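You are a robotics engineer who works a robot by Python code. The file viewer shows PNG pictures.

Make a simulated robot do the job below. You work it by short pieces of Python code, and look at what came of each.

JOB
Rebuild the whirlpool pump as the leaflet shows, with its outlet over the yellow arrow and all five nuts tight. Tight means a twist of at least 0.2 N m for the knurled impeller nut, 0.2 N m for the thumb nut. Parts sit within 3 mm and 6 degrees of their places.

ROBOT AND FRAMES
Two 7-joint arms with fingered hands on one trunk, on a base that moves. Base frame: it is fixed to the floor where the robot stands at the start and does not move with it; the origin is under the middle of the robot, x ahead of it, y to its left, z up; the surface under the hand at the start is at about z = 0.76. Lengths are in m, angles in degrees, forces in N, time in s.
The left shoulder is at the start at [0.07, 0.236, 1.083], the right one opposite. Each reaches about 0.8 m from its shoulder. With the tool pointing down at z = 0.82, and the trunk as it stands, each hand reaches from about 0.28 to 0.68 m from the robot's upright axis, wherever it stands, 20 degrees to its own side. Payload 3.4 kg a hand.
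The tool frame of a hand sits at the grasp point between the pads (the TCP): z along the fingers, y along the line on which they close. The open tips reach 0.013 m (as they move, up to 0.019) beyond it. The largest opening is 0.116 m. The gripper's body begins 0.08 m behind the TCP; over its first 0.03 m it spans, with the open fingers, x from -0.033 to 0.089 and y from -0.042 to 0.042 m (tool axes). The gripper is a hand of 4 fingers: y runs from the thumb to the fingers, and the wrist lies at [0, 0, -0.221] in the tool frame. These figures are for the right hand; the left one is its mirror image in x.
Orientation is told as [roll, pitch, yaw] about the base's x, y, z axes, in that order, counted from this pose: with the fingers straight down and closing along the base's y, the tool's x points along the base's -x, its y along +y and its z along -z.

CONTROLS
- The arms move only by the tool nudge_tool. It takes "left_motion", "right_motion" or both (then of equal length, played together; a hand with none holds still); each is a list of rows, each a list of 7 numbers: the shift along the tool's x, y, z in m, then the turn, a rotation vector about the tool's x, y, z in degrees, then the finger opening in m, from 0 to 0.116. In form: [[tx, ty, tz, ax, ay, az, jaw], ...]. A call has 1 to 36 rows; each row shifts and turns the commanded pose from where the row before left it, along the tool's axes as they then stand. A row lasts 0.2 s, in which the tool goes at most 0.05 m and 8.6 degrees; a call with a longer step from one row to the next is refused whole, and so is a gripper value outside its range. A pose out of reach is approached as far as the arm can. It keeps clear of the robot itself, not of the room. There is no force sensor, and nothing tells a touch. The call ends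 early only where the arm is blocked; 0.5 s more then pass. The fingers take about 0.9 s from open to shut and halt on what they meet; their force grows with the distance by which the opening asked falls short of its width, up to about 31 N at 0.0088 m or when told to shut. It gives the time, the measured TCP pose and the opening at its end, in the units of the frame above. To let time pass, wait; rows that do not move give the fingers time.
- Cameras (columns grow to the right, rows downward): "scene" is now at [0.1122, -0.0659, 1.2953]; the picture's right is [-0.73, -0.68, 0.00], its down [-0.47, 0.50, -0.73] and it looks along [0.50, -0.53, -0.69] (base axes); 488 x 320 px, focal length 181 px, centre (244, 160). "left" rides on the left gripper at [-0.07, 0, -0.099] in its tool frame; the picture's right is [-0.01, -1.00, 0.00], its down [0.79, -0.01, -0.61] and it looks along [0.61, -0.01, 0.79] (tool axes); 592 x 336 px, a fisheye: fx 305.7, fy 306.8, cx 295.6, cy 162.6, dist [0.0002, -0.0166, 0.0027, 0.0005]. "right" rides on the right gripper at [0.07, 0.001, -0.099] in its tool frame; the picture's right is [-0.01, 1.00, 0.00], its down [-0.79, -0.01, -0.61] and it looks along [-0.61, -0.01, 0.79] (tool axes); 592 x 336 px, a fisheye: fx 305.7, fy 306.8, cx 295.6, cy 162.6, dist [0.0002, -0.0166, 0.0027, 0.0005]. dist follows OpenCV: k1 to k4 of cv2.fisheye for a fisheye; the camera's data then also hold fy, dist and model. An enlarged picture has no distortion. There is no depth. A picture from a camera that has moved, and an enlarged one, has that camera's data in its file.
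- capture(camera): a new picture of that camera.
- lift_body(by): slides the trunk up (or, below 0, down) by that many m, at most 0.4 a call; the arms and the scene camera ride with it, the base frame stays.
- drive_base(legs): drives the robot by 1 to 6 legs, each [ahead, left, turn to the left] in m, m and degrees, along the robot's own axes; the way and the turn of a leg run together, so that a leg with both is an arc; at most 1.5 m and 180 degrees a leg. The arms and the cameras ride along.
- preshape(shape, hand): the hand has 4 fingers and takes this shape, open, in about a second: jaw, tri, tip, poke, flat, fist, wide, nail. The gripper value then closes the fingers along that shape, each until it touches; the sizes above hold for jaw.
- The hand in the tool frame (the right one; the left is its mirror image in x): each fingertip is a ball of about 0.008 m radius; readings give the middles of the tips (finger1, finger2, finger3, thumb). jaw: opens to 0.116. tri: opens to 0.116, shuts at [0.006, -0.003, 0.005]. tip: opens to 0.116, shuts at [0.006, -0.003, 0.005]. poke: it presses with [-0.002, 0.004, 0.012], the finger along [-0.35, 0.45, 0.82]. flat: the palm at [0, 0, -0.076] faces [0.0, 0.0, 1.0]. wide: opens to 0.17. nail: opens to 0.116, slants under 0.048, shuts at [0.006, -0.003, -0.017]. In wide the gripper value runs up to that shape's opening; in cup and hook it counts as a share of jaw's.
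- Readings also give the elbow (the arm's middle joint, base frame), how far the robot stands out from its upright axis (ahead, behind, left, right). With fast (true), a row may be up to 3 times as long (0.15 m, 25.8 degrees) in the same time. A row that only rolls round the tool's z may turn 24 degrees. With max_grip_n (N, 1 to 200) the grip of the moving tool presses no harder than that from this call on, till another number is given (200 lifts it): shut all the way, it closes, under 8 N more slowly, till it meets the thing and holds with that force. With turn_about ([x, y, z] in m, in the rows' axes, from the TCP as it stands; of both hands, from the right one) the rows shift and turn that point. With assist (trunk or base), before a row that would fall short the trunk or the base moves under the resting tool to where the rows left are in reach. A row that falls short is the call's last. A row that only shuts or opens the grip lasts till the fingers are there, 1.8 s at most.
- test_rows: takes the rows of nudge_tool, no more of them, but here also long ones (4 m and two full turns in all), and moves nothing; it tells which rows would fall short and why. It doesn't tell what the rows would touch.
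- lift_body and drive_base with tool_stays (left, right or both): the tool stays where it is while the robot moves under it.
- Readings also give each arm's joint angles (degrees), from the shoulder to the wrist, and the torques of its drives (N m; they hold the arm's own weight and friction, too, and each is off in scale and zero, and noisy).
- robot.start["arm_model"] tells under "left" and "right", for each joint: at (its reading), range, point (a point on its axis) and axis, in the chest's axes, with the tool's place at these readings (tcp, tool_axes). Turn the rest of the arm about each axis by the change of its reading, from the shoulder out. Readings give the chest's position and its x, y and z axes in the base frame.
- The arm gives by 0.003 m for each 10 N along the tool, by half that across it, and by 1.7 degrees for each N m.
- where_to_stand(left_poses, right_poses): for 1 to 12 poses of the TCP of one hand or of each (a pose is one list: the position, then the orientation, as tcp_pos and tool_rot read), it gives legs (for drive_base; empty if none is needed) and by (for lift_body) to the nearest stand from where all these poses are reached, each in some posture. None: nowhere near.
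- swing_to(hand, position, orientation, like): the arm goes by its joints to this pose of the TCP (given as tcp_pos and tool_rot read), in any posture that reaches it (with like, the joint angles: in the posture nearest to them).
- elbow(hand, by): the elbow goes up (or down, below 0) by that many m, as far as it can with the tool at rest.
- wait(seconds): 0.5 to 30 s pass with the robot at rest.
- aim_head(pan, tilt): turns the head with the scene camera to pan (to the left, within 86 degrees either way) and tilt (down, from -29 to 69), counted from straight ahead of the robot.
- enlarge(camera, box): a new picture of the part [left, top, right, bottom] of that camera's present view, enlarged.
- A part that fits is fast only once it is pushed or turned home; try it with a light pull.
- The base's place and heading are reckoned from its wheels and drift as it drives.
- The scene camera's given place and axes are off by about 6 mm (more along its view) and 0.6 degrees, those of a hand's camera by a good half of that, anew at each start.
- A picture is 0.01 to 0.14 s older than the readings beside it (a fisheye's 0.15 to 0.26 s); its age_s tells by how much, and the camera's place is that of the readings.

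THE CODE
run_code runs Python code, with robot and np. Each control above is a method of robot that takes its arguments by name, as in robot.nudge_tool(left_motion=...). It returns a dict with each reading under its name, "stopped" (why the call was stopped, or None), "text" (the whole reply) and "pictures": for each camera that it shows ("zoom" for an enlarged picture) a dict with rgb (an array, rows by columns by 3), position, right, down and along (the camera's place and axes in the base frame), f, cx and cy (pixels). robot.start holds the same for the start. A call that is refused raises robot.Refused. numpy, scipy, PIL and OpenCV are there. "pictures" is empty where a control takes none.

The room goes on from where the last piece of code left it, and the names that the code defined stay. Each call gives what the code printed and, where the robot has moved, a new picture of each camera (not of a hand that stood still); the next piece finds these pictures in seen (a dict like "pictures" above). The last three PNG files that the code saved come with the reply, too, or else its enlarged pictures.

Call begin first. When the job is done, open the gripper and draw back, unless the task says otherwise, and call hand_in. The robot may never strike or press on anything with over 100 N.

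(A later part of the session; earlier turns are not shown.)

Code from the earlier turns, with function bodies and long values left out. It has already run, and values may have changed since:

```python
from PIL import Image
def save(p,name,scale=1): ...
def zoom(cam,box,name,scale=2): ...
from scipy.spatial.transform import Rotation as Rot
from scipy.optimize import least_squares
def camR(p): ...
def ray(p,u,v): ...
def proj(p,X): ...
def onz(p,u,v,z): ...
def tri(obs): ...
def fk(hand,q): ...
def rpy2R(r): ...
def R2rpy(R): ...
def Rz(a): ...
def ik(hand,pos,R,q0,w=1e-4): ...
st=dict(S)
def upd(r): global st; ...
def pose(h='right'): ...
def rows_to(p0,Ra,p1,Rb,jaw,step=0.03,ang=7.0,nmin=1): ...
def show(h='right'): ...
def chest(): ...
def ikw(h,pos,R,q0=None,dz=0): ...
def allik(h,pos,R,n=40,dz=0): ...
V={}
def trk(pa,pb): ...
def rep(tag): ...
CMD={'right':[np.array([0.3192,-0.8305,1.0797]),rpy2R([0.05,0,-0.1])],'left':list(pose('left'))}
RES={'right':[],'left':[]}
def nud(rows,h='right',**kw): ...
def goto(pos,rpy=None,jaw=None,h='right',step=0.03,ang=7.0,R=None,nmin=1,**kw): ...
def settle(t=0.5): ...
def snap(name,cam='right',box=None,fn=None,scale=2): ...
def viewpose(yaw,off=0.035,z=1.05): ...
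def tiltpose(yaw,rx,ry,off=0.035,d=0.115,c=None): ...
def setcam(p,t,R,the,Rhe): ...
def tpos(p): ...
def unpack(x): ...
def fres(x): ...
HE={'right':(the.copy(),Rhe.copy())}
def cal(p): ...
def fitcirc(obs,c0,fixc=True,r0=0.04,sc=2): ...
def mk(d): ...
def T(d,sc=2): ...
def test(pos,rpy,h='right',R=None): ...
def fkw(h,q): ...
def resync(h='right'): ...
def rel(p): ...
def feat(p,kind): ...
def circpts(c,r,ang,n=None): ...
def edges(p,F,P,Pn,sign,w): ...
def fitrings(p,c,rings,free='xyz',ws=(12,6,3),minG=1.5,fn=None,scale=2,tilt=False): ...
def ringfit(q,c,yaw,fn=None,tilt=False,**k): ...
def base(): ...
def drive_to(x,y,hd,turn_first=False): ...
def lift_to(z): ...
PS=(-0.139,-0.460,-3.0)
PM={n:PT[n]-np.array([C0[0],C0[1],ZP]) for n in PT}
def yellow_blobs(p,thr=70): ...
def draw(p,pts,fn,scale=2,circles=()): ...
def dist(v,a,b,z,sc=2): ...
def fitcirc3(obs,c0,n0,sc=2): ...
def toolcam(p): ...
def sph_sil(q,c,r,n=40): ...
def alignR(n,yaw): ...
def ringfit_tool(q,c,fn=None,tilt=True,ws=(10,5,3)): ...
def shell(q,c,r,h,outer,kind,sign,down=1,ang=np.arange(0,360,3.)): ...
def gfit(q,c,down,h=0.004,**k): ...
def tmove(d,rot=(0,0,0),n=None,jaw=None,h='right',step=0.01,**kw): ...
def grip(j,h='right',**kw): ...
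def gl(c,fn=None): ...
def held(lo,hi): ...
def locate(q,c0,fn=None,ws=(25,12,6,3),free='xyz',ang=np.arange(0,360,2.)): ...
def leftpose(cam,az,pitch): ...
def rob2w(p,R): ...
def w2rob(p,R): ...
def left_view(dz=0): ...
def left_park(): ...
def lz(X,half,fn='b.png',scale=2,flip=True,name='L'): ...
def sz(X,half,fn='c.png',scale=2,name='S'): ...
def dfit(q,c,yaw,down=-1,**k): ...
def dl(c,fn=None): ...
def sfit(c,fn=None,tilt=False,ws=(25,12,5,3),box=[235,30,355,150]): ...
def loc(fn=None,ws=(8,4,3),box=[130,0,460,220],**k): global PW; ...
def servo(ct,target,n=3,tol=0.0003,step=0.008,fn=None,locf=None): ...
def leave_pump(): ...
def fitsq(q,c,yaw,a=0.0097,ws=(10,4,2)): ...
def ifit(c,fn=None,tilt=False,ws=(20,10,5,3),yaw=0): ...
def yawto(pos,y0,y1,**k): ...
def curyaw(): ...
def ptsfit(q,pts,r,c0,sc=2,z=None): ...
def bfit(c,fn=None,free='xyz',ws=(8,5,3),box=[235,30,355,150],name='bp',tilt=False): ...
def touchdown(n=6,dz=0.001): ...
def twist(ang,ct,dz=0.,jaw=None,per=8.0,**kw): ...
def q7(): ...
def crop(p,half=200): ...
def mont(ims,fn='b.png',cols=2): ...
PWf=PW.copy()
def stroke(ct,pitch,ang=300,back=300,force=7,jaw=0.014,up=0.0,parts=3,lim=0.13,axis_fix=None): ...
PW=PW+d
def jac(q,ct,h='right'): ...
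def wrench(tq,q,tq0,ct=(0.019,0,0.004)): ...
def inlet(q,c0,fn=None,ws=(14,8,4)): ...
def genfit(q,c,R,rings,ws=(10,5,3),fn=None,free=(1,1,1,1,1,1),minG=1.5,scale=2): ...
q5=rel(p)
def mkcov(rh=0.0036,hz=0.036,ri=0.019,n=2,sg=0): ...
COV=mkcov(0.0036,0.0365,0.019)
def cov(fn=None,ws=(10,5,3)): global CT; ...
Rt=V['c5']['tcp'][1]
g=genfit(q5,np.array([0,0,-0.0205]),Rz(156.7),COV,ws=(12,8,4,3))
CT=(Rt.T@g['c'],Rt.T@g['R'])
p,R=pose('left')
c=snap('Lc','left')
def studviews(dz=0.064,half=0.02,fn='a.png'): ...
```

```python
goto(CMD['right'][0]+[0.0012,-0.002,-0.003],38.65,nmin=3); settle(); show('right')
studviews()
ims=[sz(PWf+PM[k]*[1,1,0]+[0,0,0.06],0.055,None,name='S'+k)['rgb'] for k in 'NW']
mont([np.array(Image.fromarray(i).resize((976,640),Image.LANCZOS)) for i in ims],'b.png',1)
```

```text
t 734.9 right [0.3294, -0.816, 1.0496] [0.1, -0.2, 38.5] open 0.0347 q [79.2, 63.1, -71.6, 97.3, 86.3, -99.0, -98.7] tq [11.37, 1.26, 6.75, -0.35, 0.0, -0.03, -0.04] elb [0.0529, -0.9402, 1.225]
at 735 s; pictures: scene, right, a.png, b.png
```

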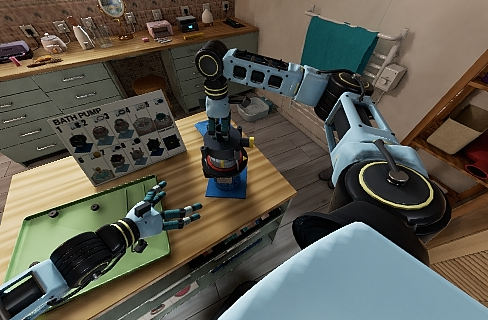

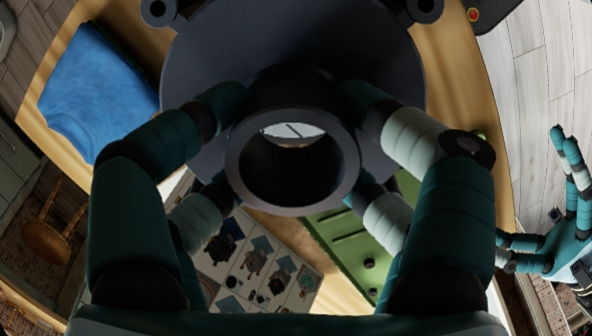

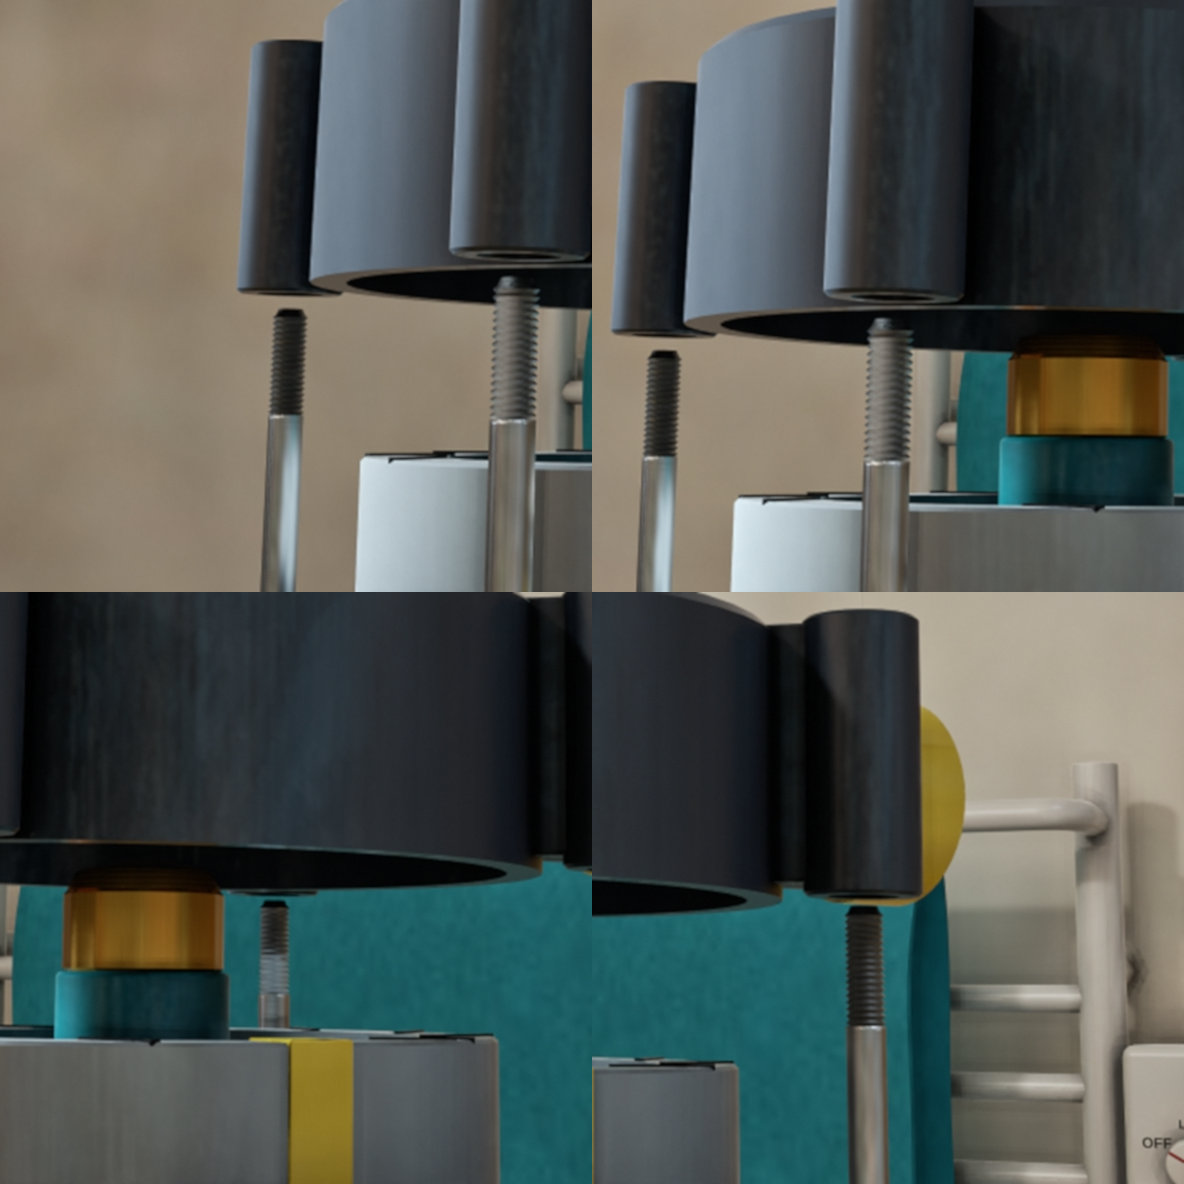

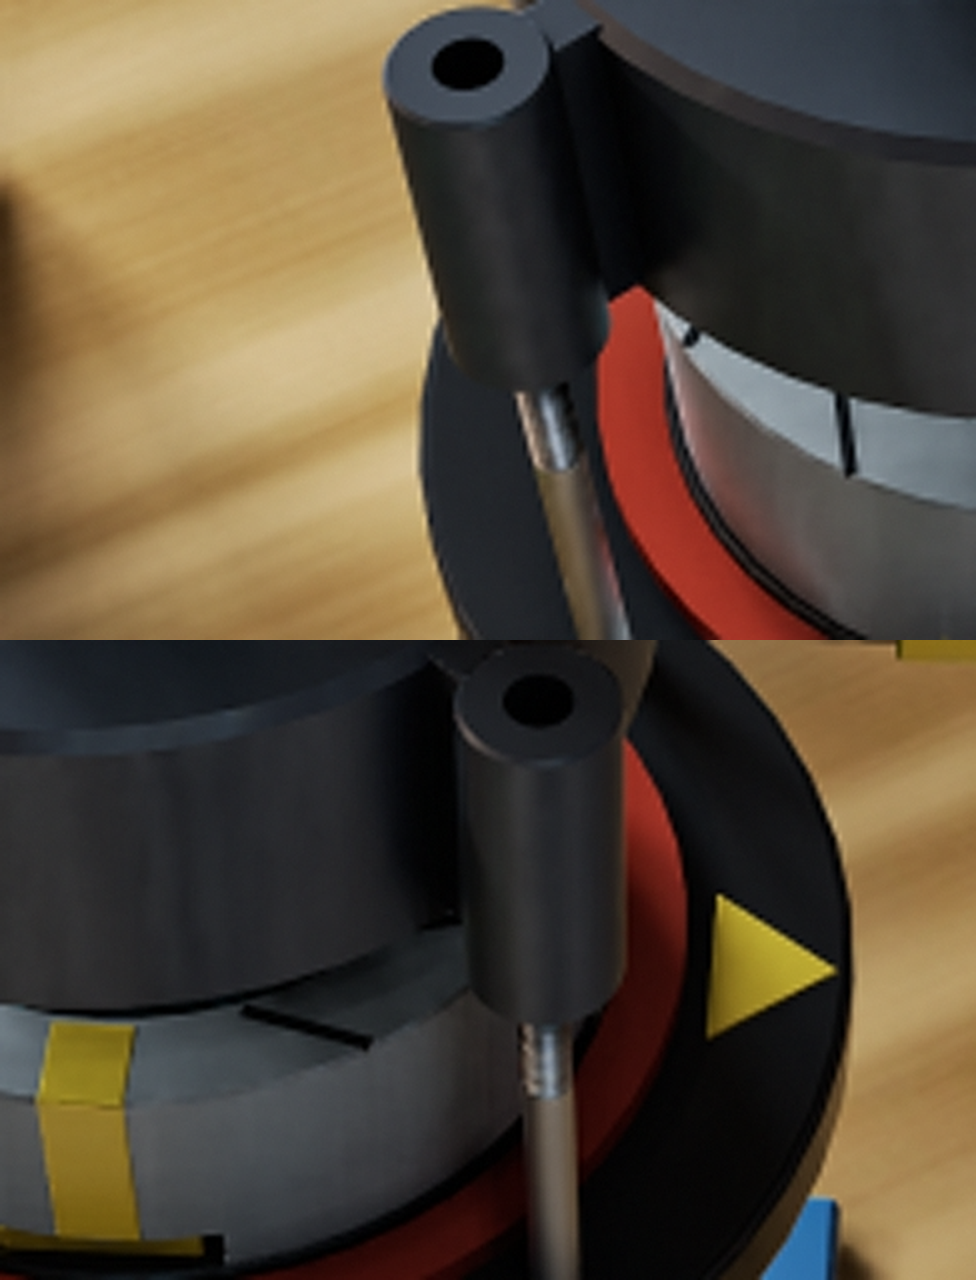

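```python
p,R=CMD['right']; piv=p+R@np.array([0,0,0.0625])
up=np.array([0.41*np.cos(np.radians(-7))+0.52*np.cos(np.radians(83)),0.41*np.sin(np.radians(-7))+0.52*np.sin(np.radians(83)),0])  # high side, deg
Rc=Rot.from_rotvec(np.radians(np.cross([0,0,1],up))).as_matrix()@Rz(-0.25)
print(Rc@np.array([0.077,0,0]),Rc@np.array([0,0.077,0]))
goto(piv+Rc@(p-piv),R=Rc@R,nmin=2); settle(); show('right')
for i in range(4):
    goto(CMD['right'][0]-[0,0,0.004],step=0.002); settle(); print(st['right_joint torques'],RES['right'][-1].round(4)); g=cov()
    if g['c'][2]<0.018 or st['right_joint torques'][0]<9.3: break
lz(PWf+[0,0,0.05],0.10,'a.png')
```

```text
[ 0.077  -0.0003 -0.0006] [ 0.0003  0.077  -0.0006]
t 736.4 right [0.3296, -0.8152, 1.0478] [0.2, 0.6, 38.6] open 0.0347 q [79.4, 62.2, -71.8, 96.4, 86.1, -99.8, -98.7] tq [11.04, 1.61, 6.81, -0.11, -0.02, -0.04, -0.03] elb [0.0536, -0.9399, 1.2245]
[11.38, 0.94, 6.84, -0.35, 0.0, -0.02, -0.03] [-0.0014  0.0003 -0.0014  0.4067  0.2487  0.0952]
cover in tool [0.0004 0.0003 0.0201] rpy [0.07 0.68 0.2 ] [108, 60, 60] 0.24
[11.29, 1.28, 7.01, -0.54, -0.02, -0.04, 0.0] [-0.0006  0.0011 -0.0011  0.2499  0.1248  0.2974]
cover in tool [0.0004 0.0003 0.0201] rpy [0.07 0.65 0.18] [111, 60, 60] 0.25
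[11.08, 1.44, 7.01, -0.44, -0.03, 0.01, -0.04] [ 0.0007  0.0009 -0.0005  0.1879  0.2027  0.0972]
cover in tool [0.0004 0.0004 0.0201] rpy [0.03 0.59 0.19] [112, 60, 60] 0.27
[11.16, 1.28, 6.87, -0.32, -0.03, -0.02, -0.05] [-0.0015  0.0007 -0.0017  0.1096  0.1405  0.0984]
cover in tool [0.0004 0.0003 0.0201] rpy [0.07 0.63 0.19] [112, 60, 60] 0.25
at 743 s; pictures: scene, right, a.png
```

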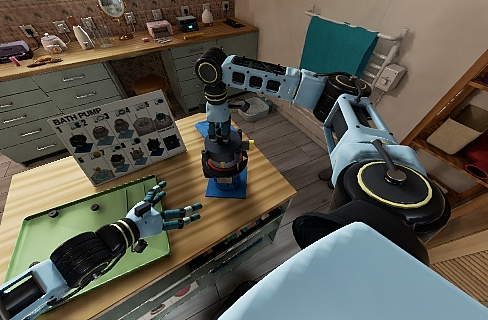

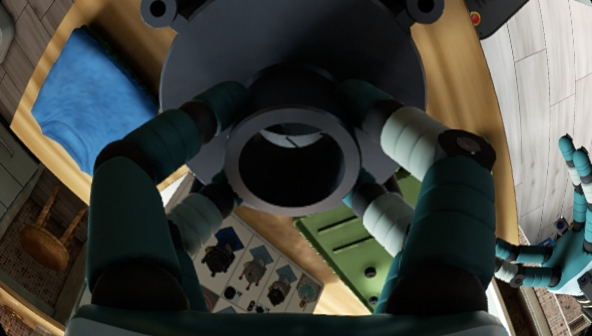

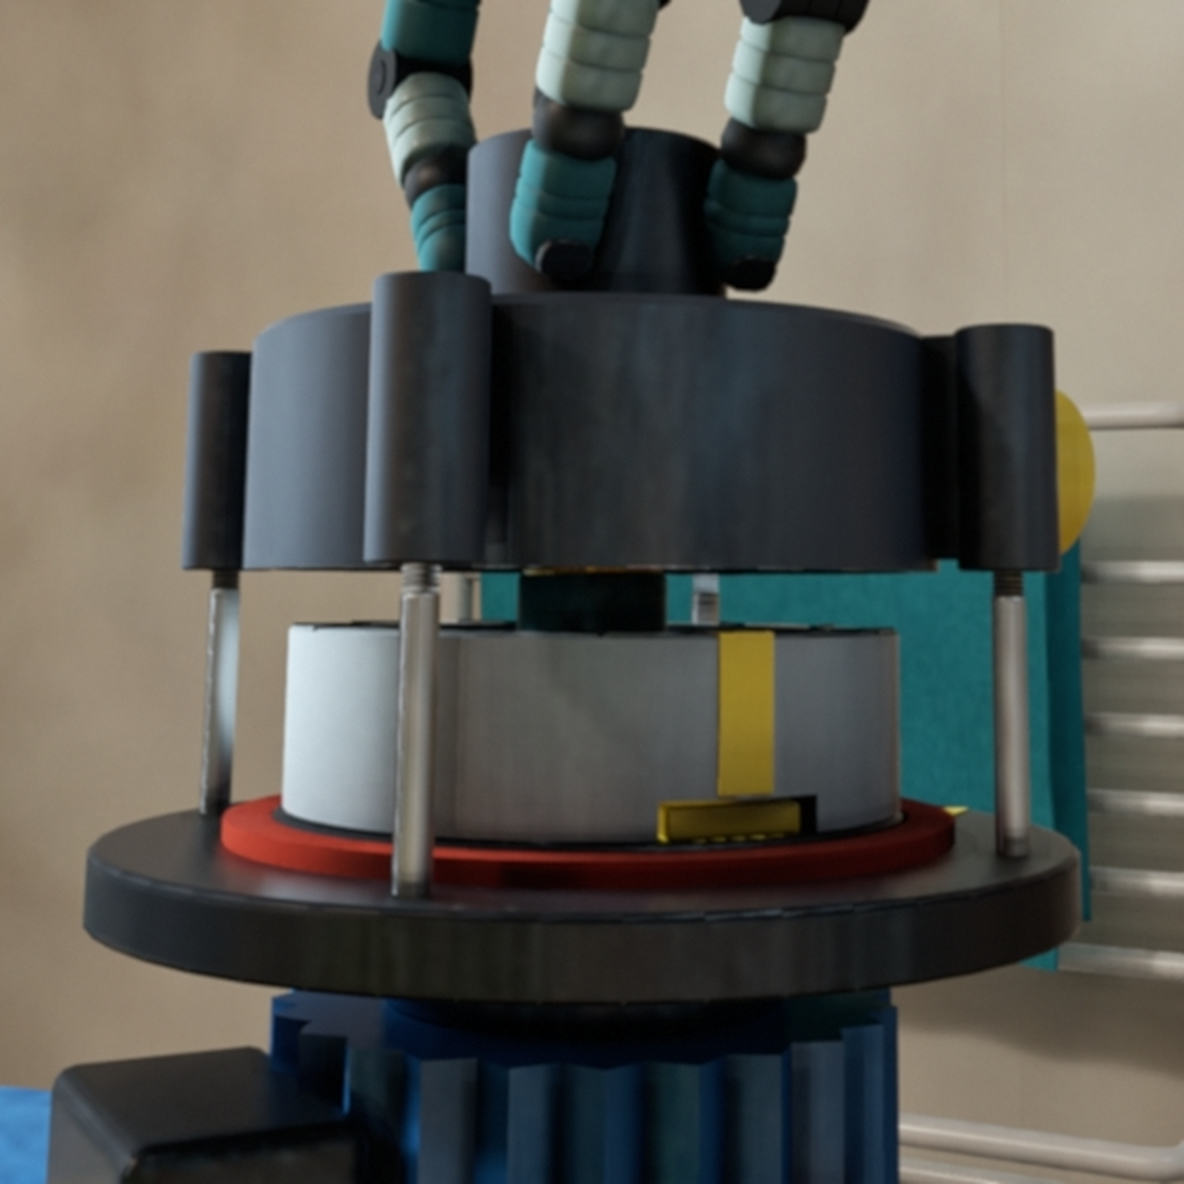

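```python
tot=0
for d in [0.006,0.004,0.004,0.006,0.006,0.006,0.005,0.003,0.002,0.002,0.0015]:
    goto(CMD['right'][0]-[0,0,d],step=0.002); settle(); tot+=d; print(round(tot,4),st['right_joint torques'],RES['right'][-1].round(4)[:3]); 
    if st['right_joint torques'][0]<9.6 or np.hypot(*st['right_joint torques'][4:6])>0.8: break
g=cov()
lz(PWf+[0,0,0.04],0.10,'a.png')
```

```text
0.006 [11.32, 1.87, 6.97, -0.28, -0.04, -0.04, -0.01] [ 0.0005  0.0002 -0.0014]
0.01 [11.18, 1.62, 6.63, -0.19, -0.04, -0.03, -0.04] [-0.0008  0.0019 -0.0005]
0.014 [11.49, 1.45, 7.32, -0.28, -0.04, -0.01, -0.01] [-0.001   0.001  -0.0016]
0.02 [10.85, 1.85, 6.72, -0.27, -0.05, -0.13, 0.03] [-0.0029  0.0006 -0.0013]
0.026 [11.12, 1.54, 6.55, -0.36, -0.03, -0.23, 0.02] [-0.0016  0.0005 -0.0021]
0.032 [11.15, 1.99, 6.89, 0.04, -0.03, 0.0, -0.04] [-0.0008 -0.0002 -0.0017]
0.037 [11.06, 2.08, 6.9, -0.23, -0.09, -0.01, 0.03] [-0.0016  0.0001 -0.0006]
0.04 [11.15, 2.23, 7.08, -0.15, -0.15, -0.03, -0.01] [ 0.0002 -0.0003 -0.0008]
0.042 [11.23, 2.0, 6.81, -0.22, -0.05, -0.05, -0.01] [-0.0007  0.0009 -0.0013]
0.044 [10.6, 1.71, 6.3, -0.35, -0.18, 0.01, -0.02] [-0.0007  0.0011 -0.0007]
0.0455 [8.79, 1.36, 5.31, 0.17, 0.38, 0.03, -0.02] [-0.0004  0.0012  0.0007]
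cover in tool [0.0007 0.     0.0198] rpy [0.52 0.5  0.05] [115, 38, 47] 0.27
at 760 s; pictures: scene, right, a.png
```

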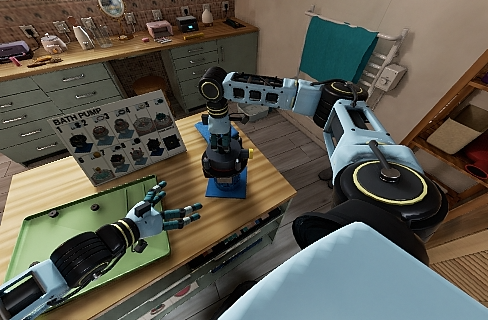

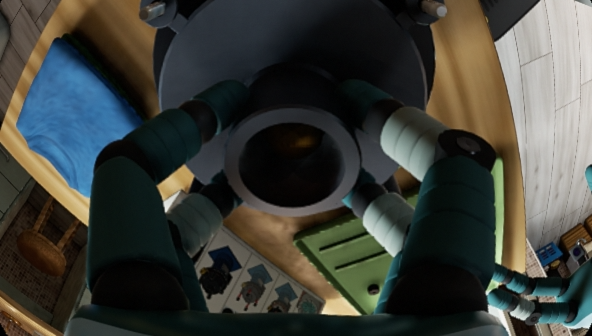

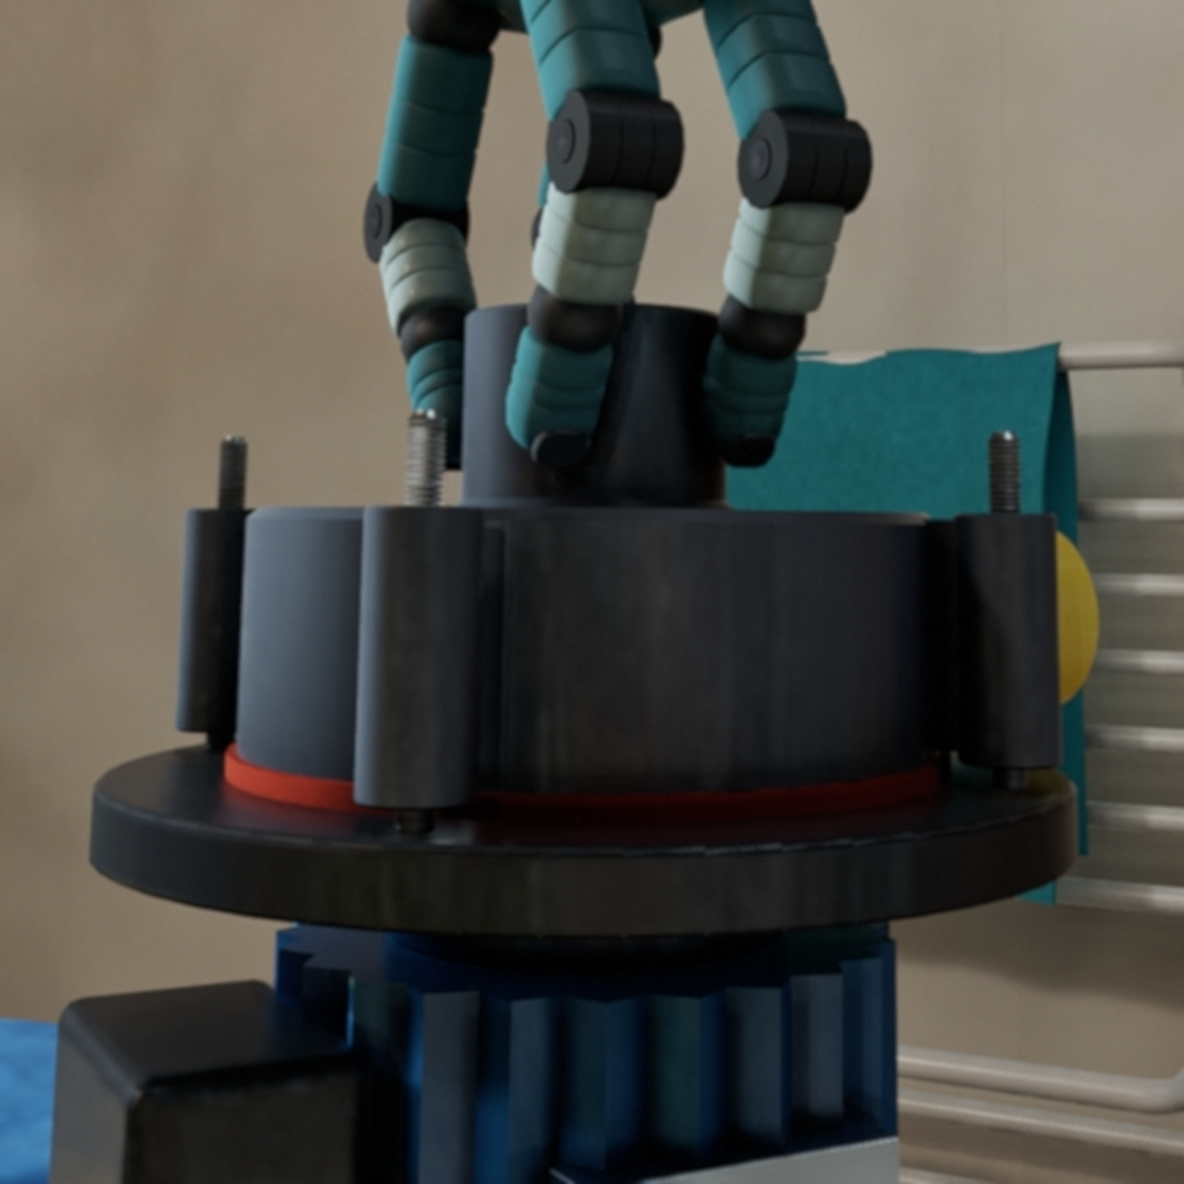

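```python
grip(0.06)
goto(CMD['right'][0]+[0,0,0.05],step=0.01)
goto([0.31,-0.83,1.10],38,jaw=0.116); settle()
L=loc('a.png',ws=(20,10,5,3)); print({k:v for k,v in L.items() if k in('c','yaw','n','med')},PW)
ims=[lz(PWf+PM[k]*[1,1,0]+[0,0,0.035],0.04,None,name='L'+k)['rgb'][::-1,::-1].copy() for k in 'ENW']
mont(ims+[lz(PWf+[0,0,0.035],0.1,None)['rgb'][::-1,::-1].copy()],'b.png',2)
```

```text
opening 0.0603 [[0.0188, 0.0388, 0.0053], [-0.0189, 0.0383, 0.0053], [-0.0195, -0.0376, 0.0046], [0.0188, -0.0378, 0.0053]]
{'c': array([ 0.0203,  0.0144, -0.1762]), 'n': 112, 'med': 0.21947572350318173, 'yaw': 0.0} [ 0.3303 -0.8156  0.9238]
at 765 s; pictures: scene, right, a.png, b.png
```

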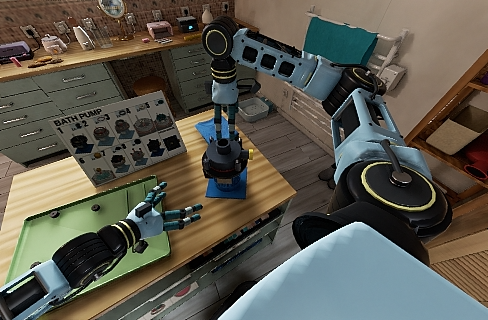

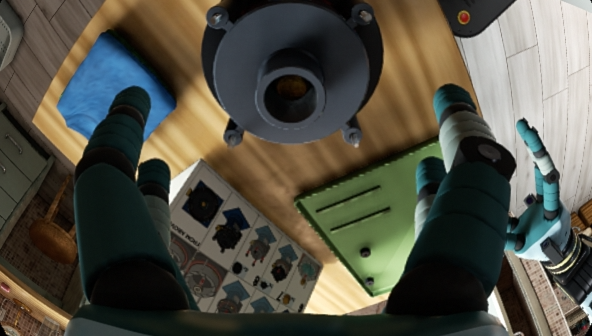

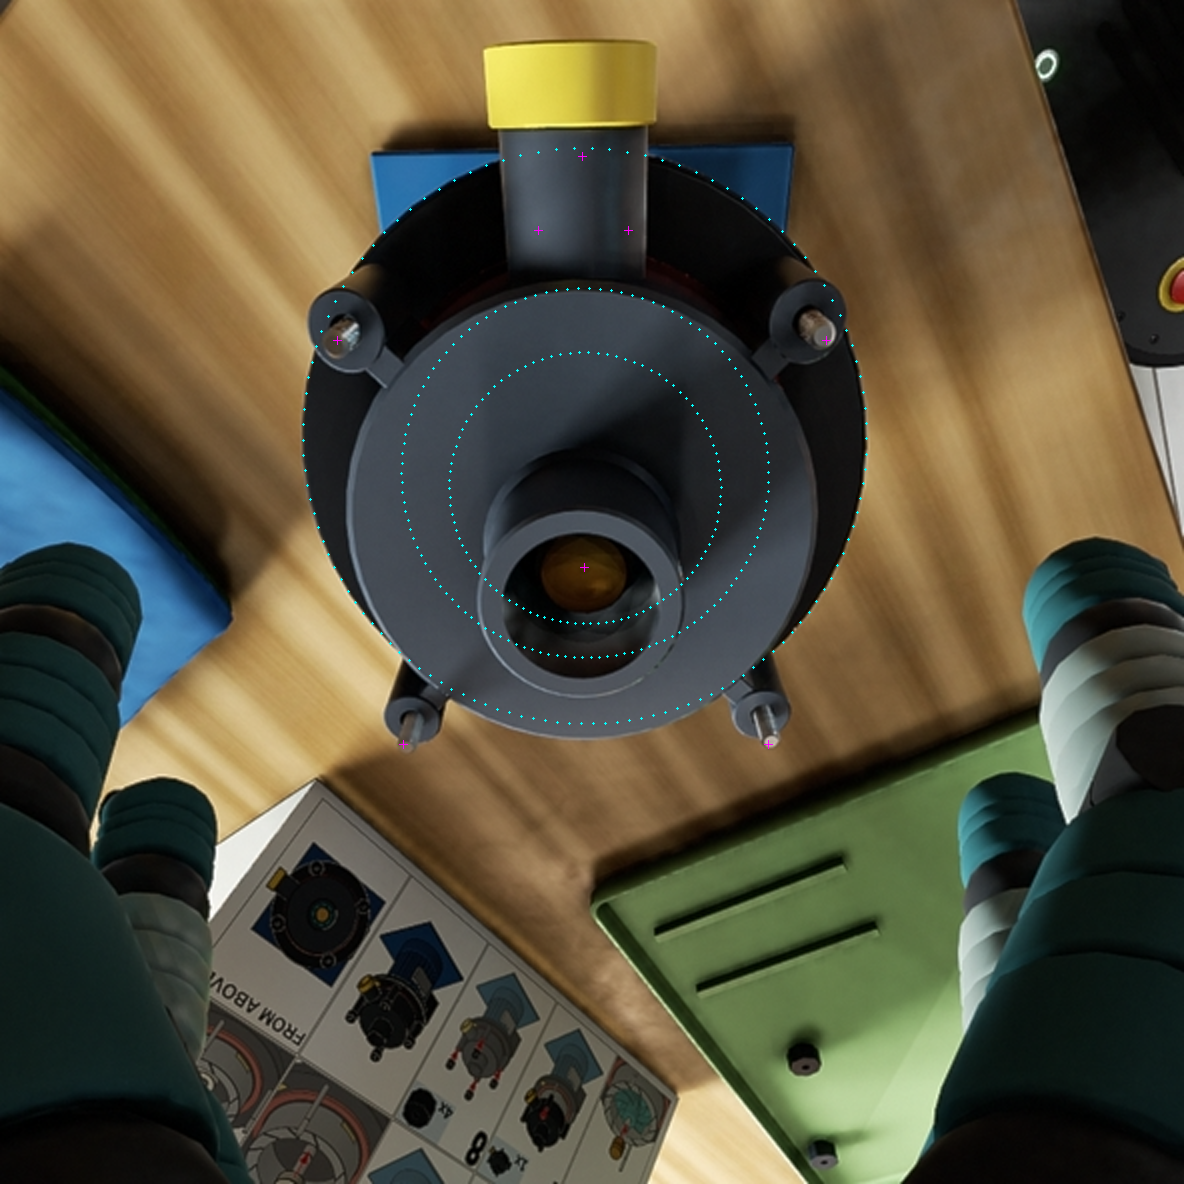

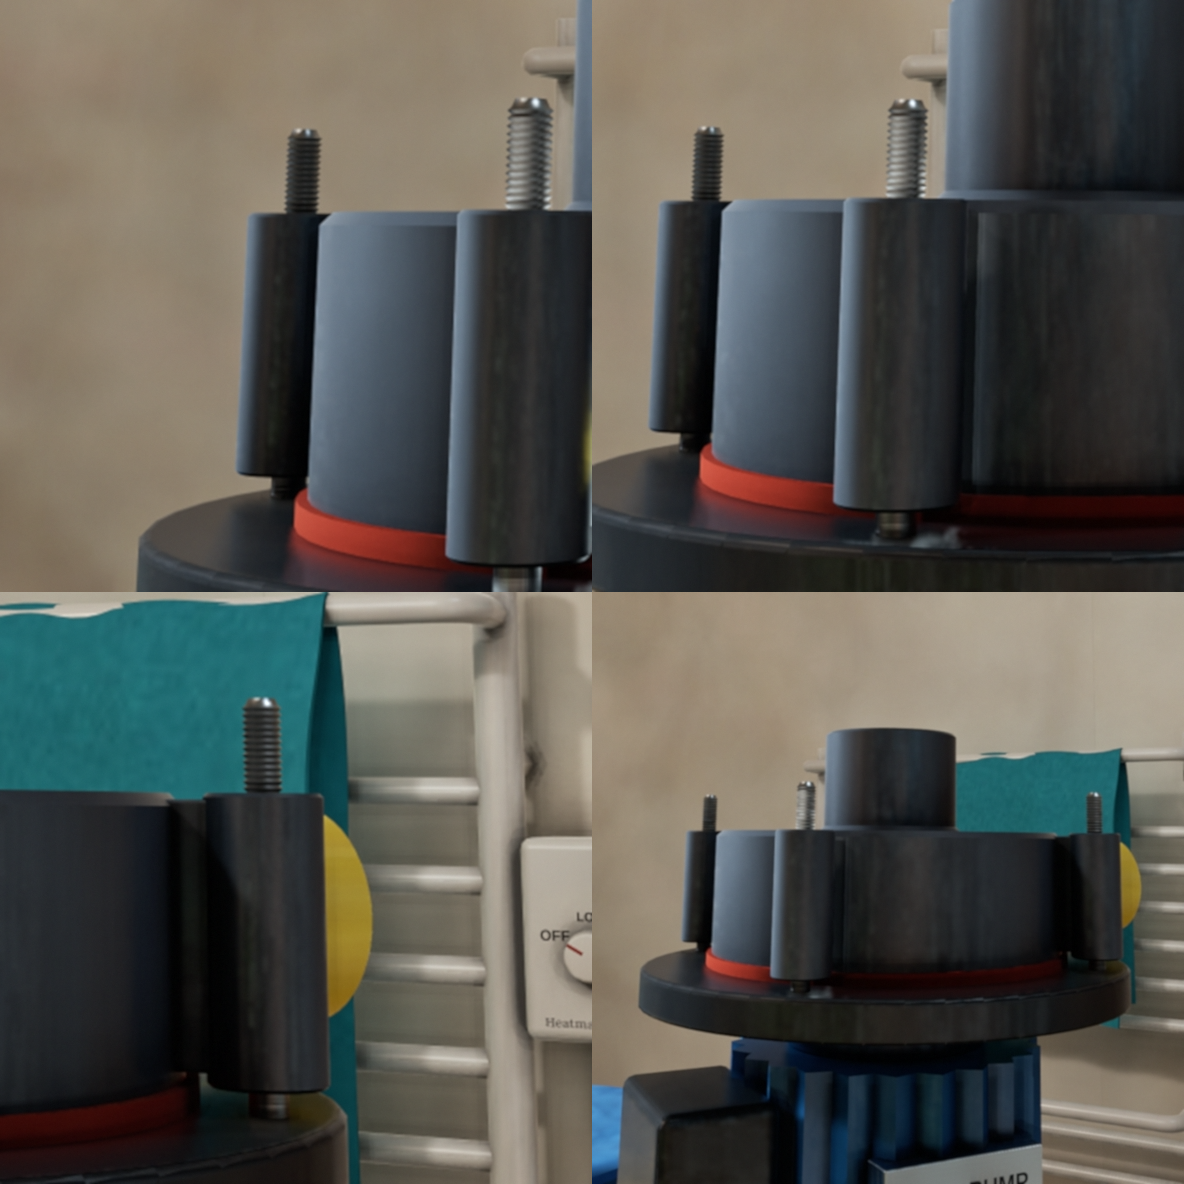

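```python
ims=[]
for k,y in (('m1',38),('m2',-52),('m3',-142)):
    d=Rz(y)@np.array([-0.025,0,0])
    goto(PW*[1,1,0]+d+[0,0,1.06],y); settle()
    snap(k,box=[120,0,470,230],fn=k+'.png')
```

```text
at 774 s; pictures: scene, right, m1.png, m2.png, m3.png
```

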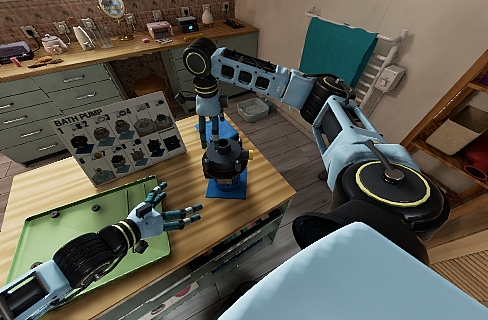

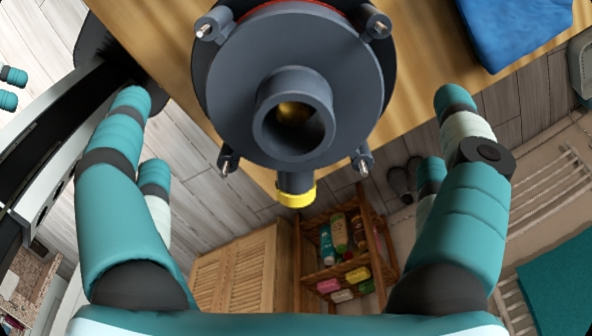

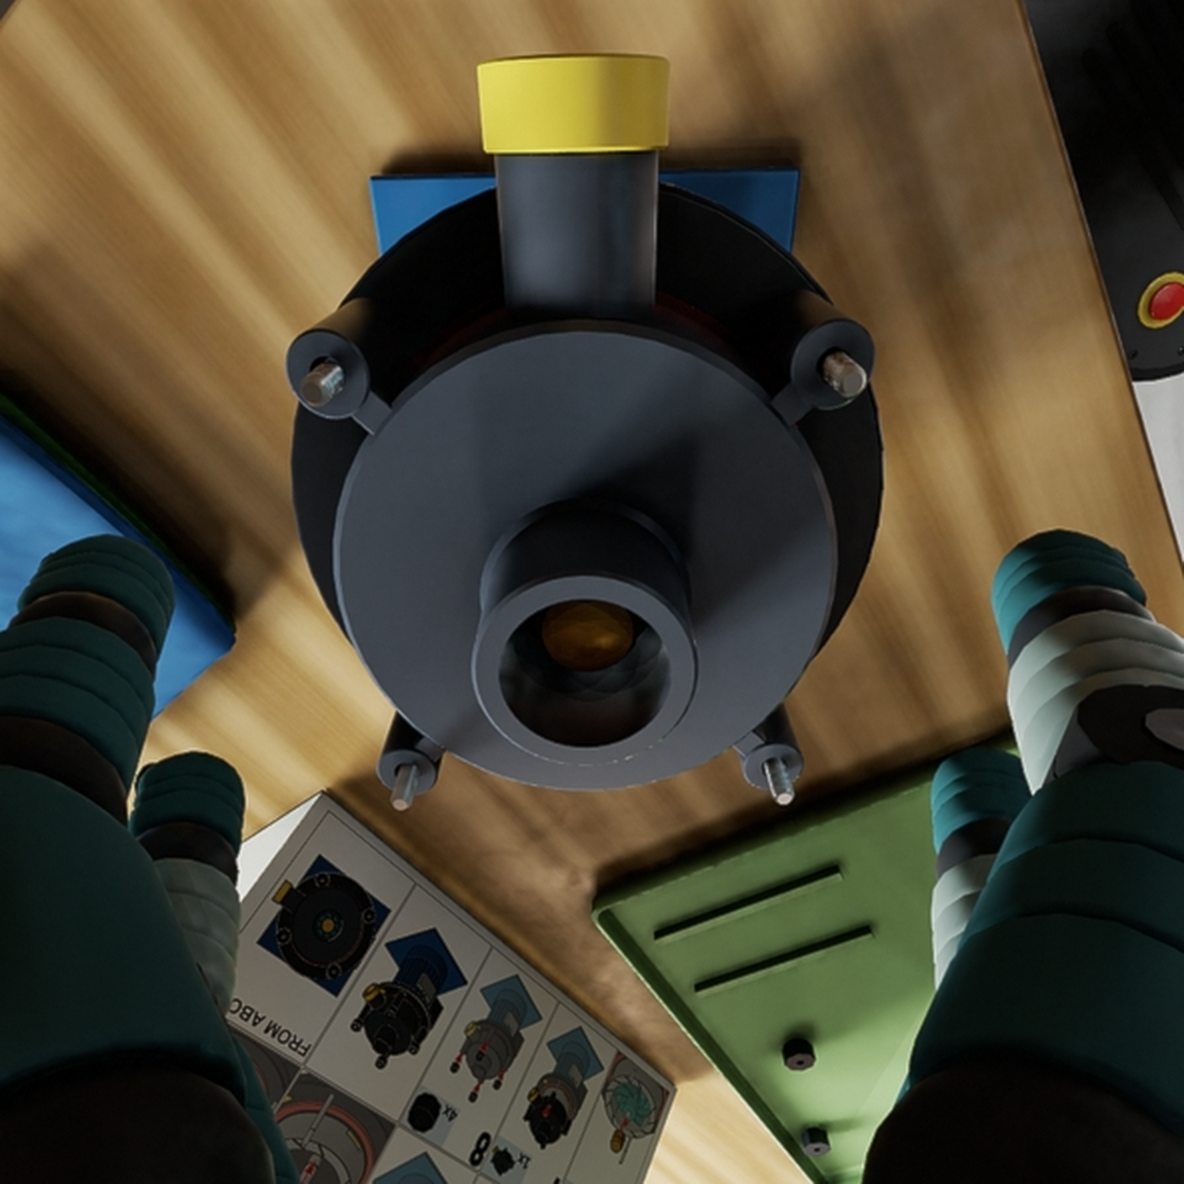

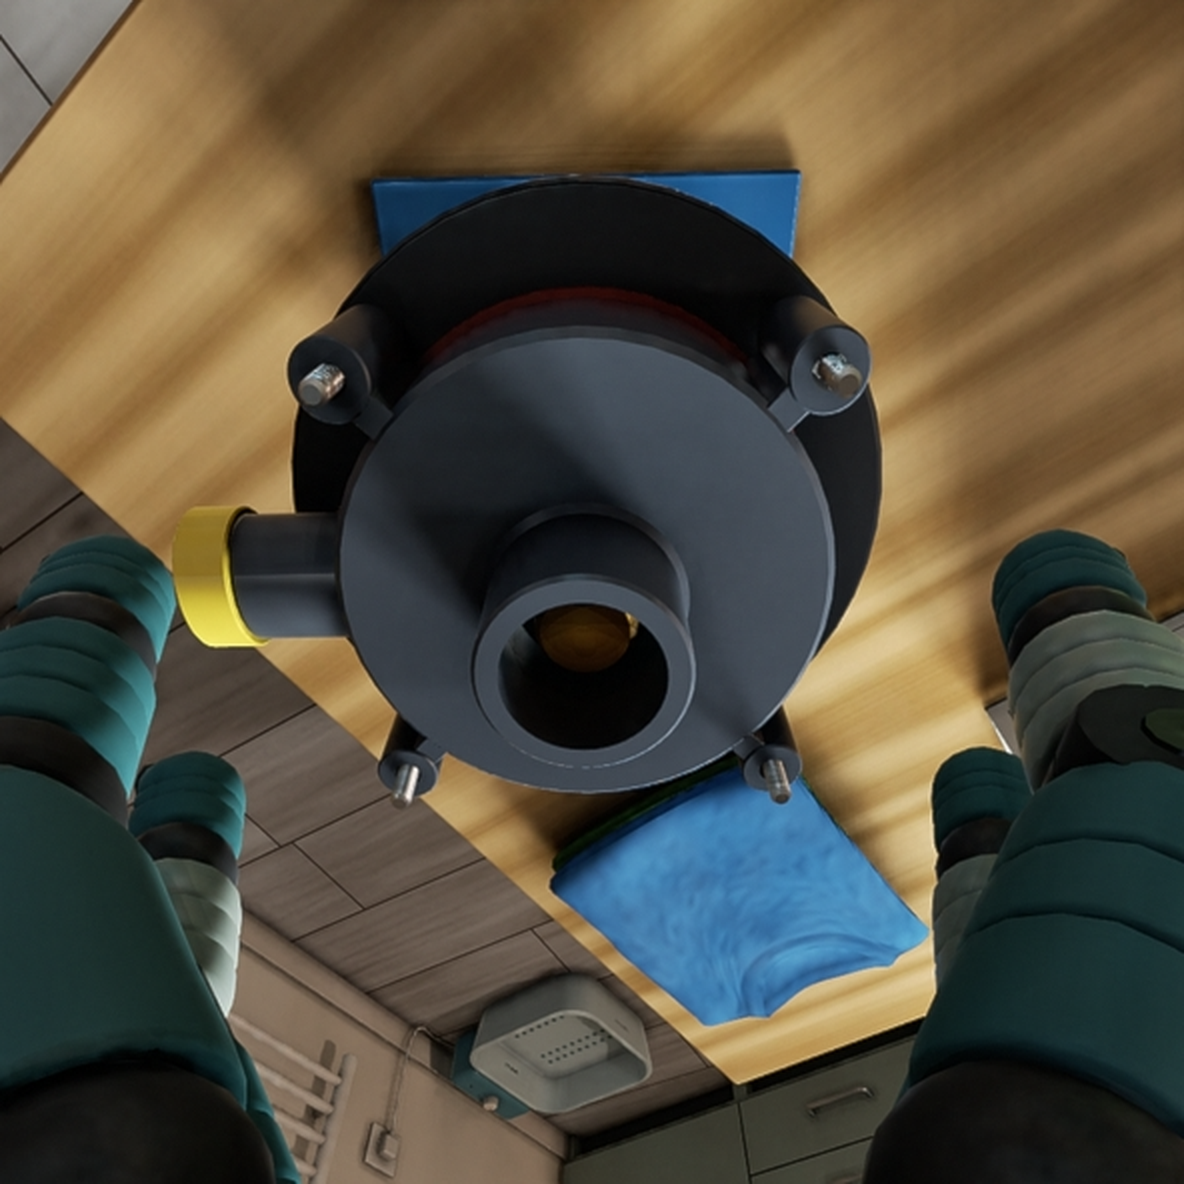

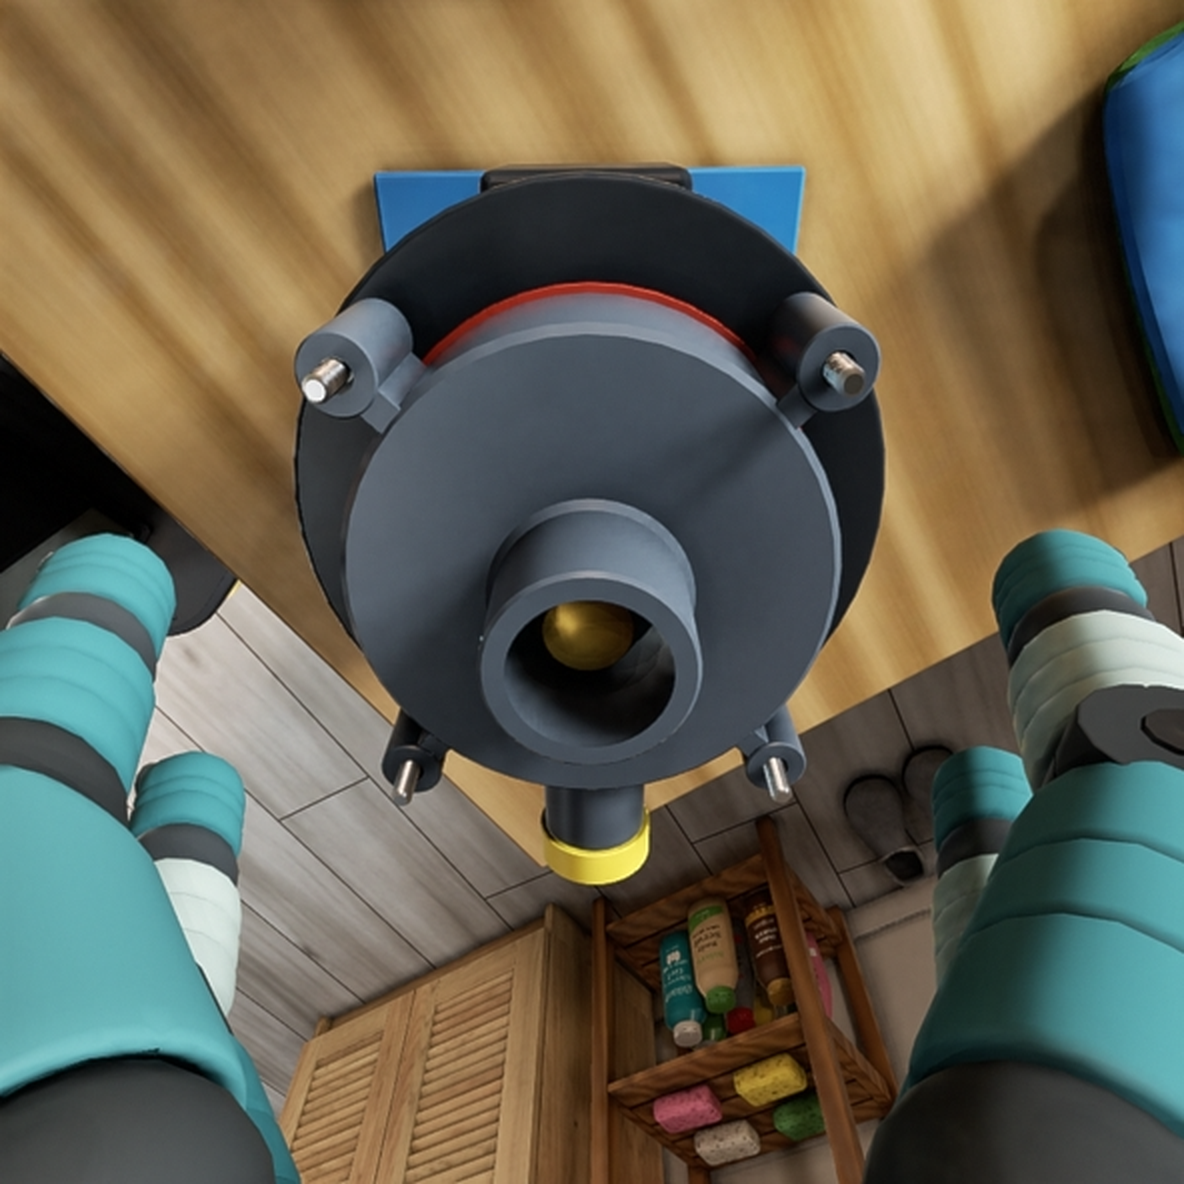

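```python
tips={'m1':{'S':(313,390),'W':(850,382),'N':(785,798),'E':(400,803)},
      'm2':{'W':(311,393),'N':(848,381),'E':(783,796),'S':(398,801)},
      'm3':{'N':(314,389),'E':(851,382),'S':(783,793),'W':(400,798)}}
AZ={'E':-7.5,'N':82.5,'W':172.5,'S':-97.5}
def stud(k,yaw=0.,r=0.077): a=np.radians(AZ[k]+yaw); return np.array([r*np.cos(a),r*np.sin(a),0])
A3=np.arange(0,360,3.)
def covrings(rl=0.0610,zl=0.0,lugs='ENWS'):
    return [([0,0,0.0365],0.019,A3,'gray',0),([0,0,zl],rl,np.arange(0,360,2.),'gray',0)]+[(stud(k),0.0089,np.arange(0,360,10.),'gray',0) for k in lugs]
for m in tips:
    q=rel(V[m]); c0=PW-V[m]['cmd'][0]
    s=least_squares(lambda x:np.concatenate([proj(q,x[:3]+stud(k,x[3]*1000))[0]-np.array(uv)/2 for k,uv in tips[m].items()]),np.r_[c0+[0,0,0.0614],0],x_scale=1e-3)
    print(m,'studs',(s.x[:3]+V[m]['cmd'][0]).round(4),round(s.x[3]*1000,2),np.abs(s.fun).max().round(2))
    R=[([0,0,0.0365],0.019,A3,'gray',0)]+[(stud(k),0.0089,np.arange(0,360,10.),'gray',0) for k in 'ENWS']
    g=genfit(q,s.x[:3]-[0,0,0.0143],Rz(0.7),R,ws=(5,3,2),free=(1,1,1,0,0,1),fn=m+'.png',minG=1.0)
    print('   cover-studs',(g['c']-s.x[:3]).round(4),g['rpy'],g['n'],round(g['med'],2))
    for zl in (0,):
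        f=fitrings(q,g['c']+[0,0,zl],[(0.0612,0,np.arange(0,360,2.),'gray',0)],free='xyr',ws=(3,2),minG=1.0); print('   lid',(f['c']-g['c']).round(4),f['dr'].round(4),f['n'],round(f['med'],2))
    L=locate(q,c0,ws=(8,4,3)); print('   plate-studs',(L['c']-s.x[:3]).round(4),L['n'],round(L['med'],2))
```

```text
m1 studs [ 0.3304 -0.8157  0.9848] 0.96 0.98
   cover-studs [ 0.0003 -0.0003 -0.0135] [0.   0.   1.06] [118, 31, 34, 33, 34] 0.26
   lid [0.     0.0002 0.    ] 0.001 153 0.43
   plate-studs [-0.      0.0001 -0.0612] 104 0.23
m2 studs [ 0.3295 -0.8163  0.9841] 1.15 0.76
   cover-studs [ 0.0006 -0.001  -0.0137] [0.   0.   0.97] [117, 31, 30, 33, 33] 0.28
   lid [ 0.0001 -0.0002  0.    ] 0.0011 165 0.42
   plate-studs [ 0.0002 -0.0003 -0.061 ] 98 0.26
m3 studs [ 0.3299 -0.8154  0.9834] 1.14 0.56
   cover-studs [-0.0004 -0.0012 -0.0135] [0.   0.   1.04] [112, 29, 24, 34, 31] 0.36
   lid [ 0.0001 -0.      0.    ] 0.001 171 0.27
   plate-studs [ 0.0001 -0.0003 -0.0607] 92 0.23
at 774 s; pictures: m1.png, m2.png, m3.png
```

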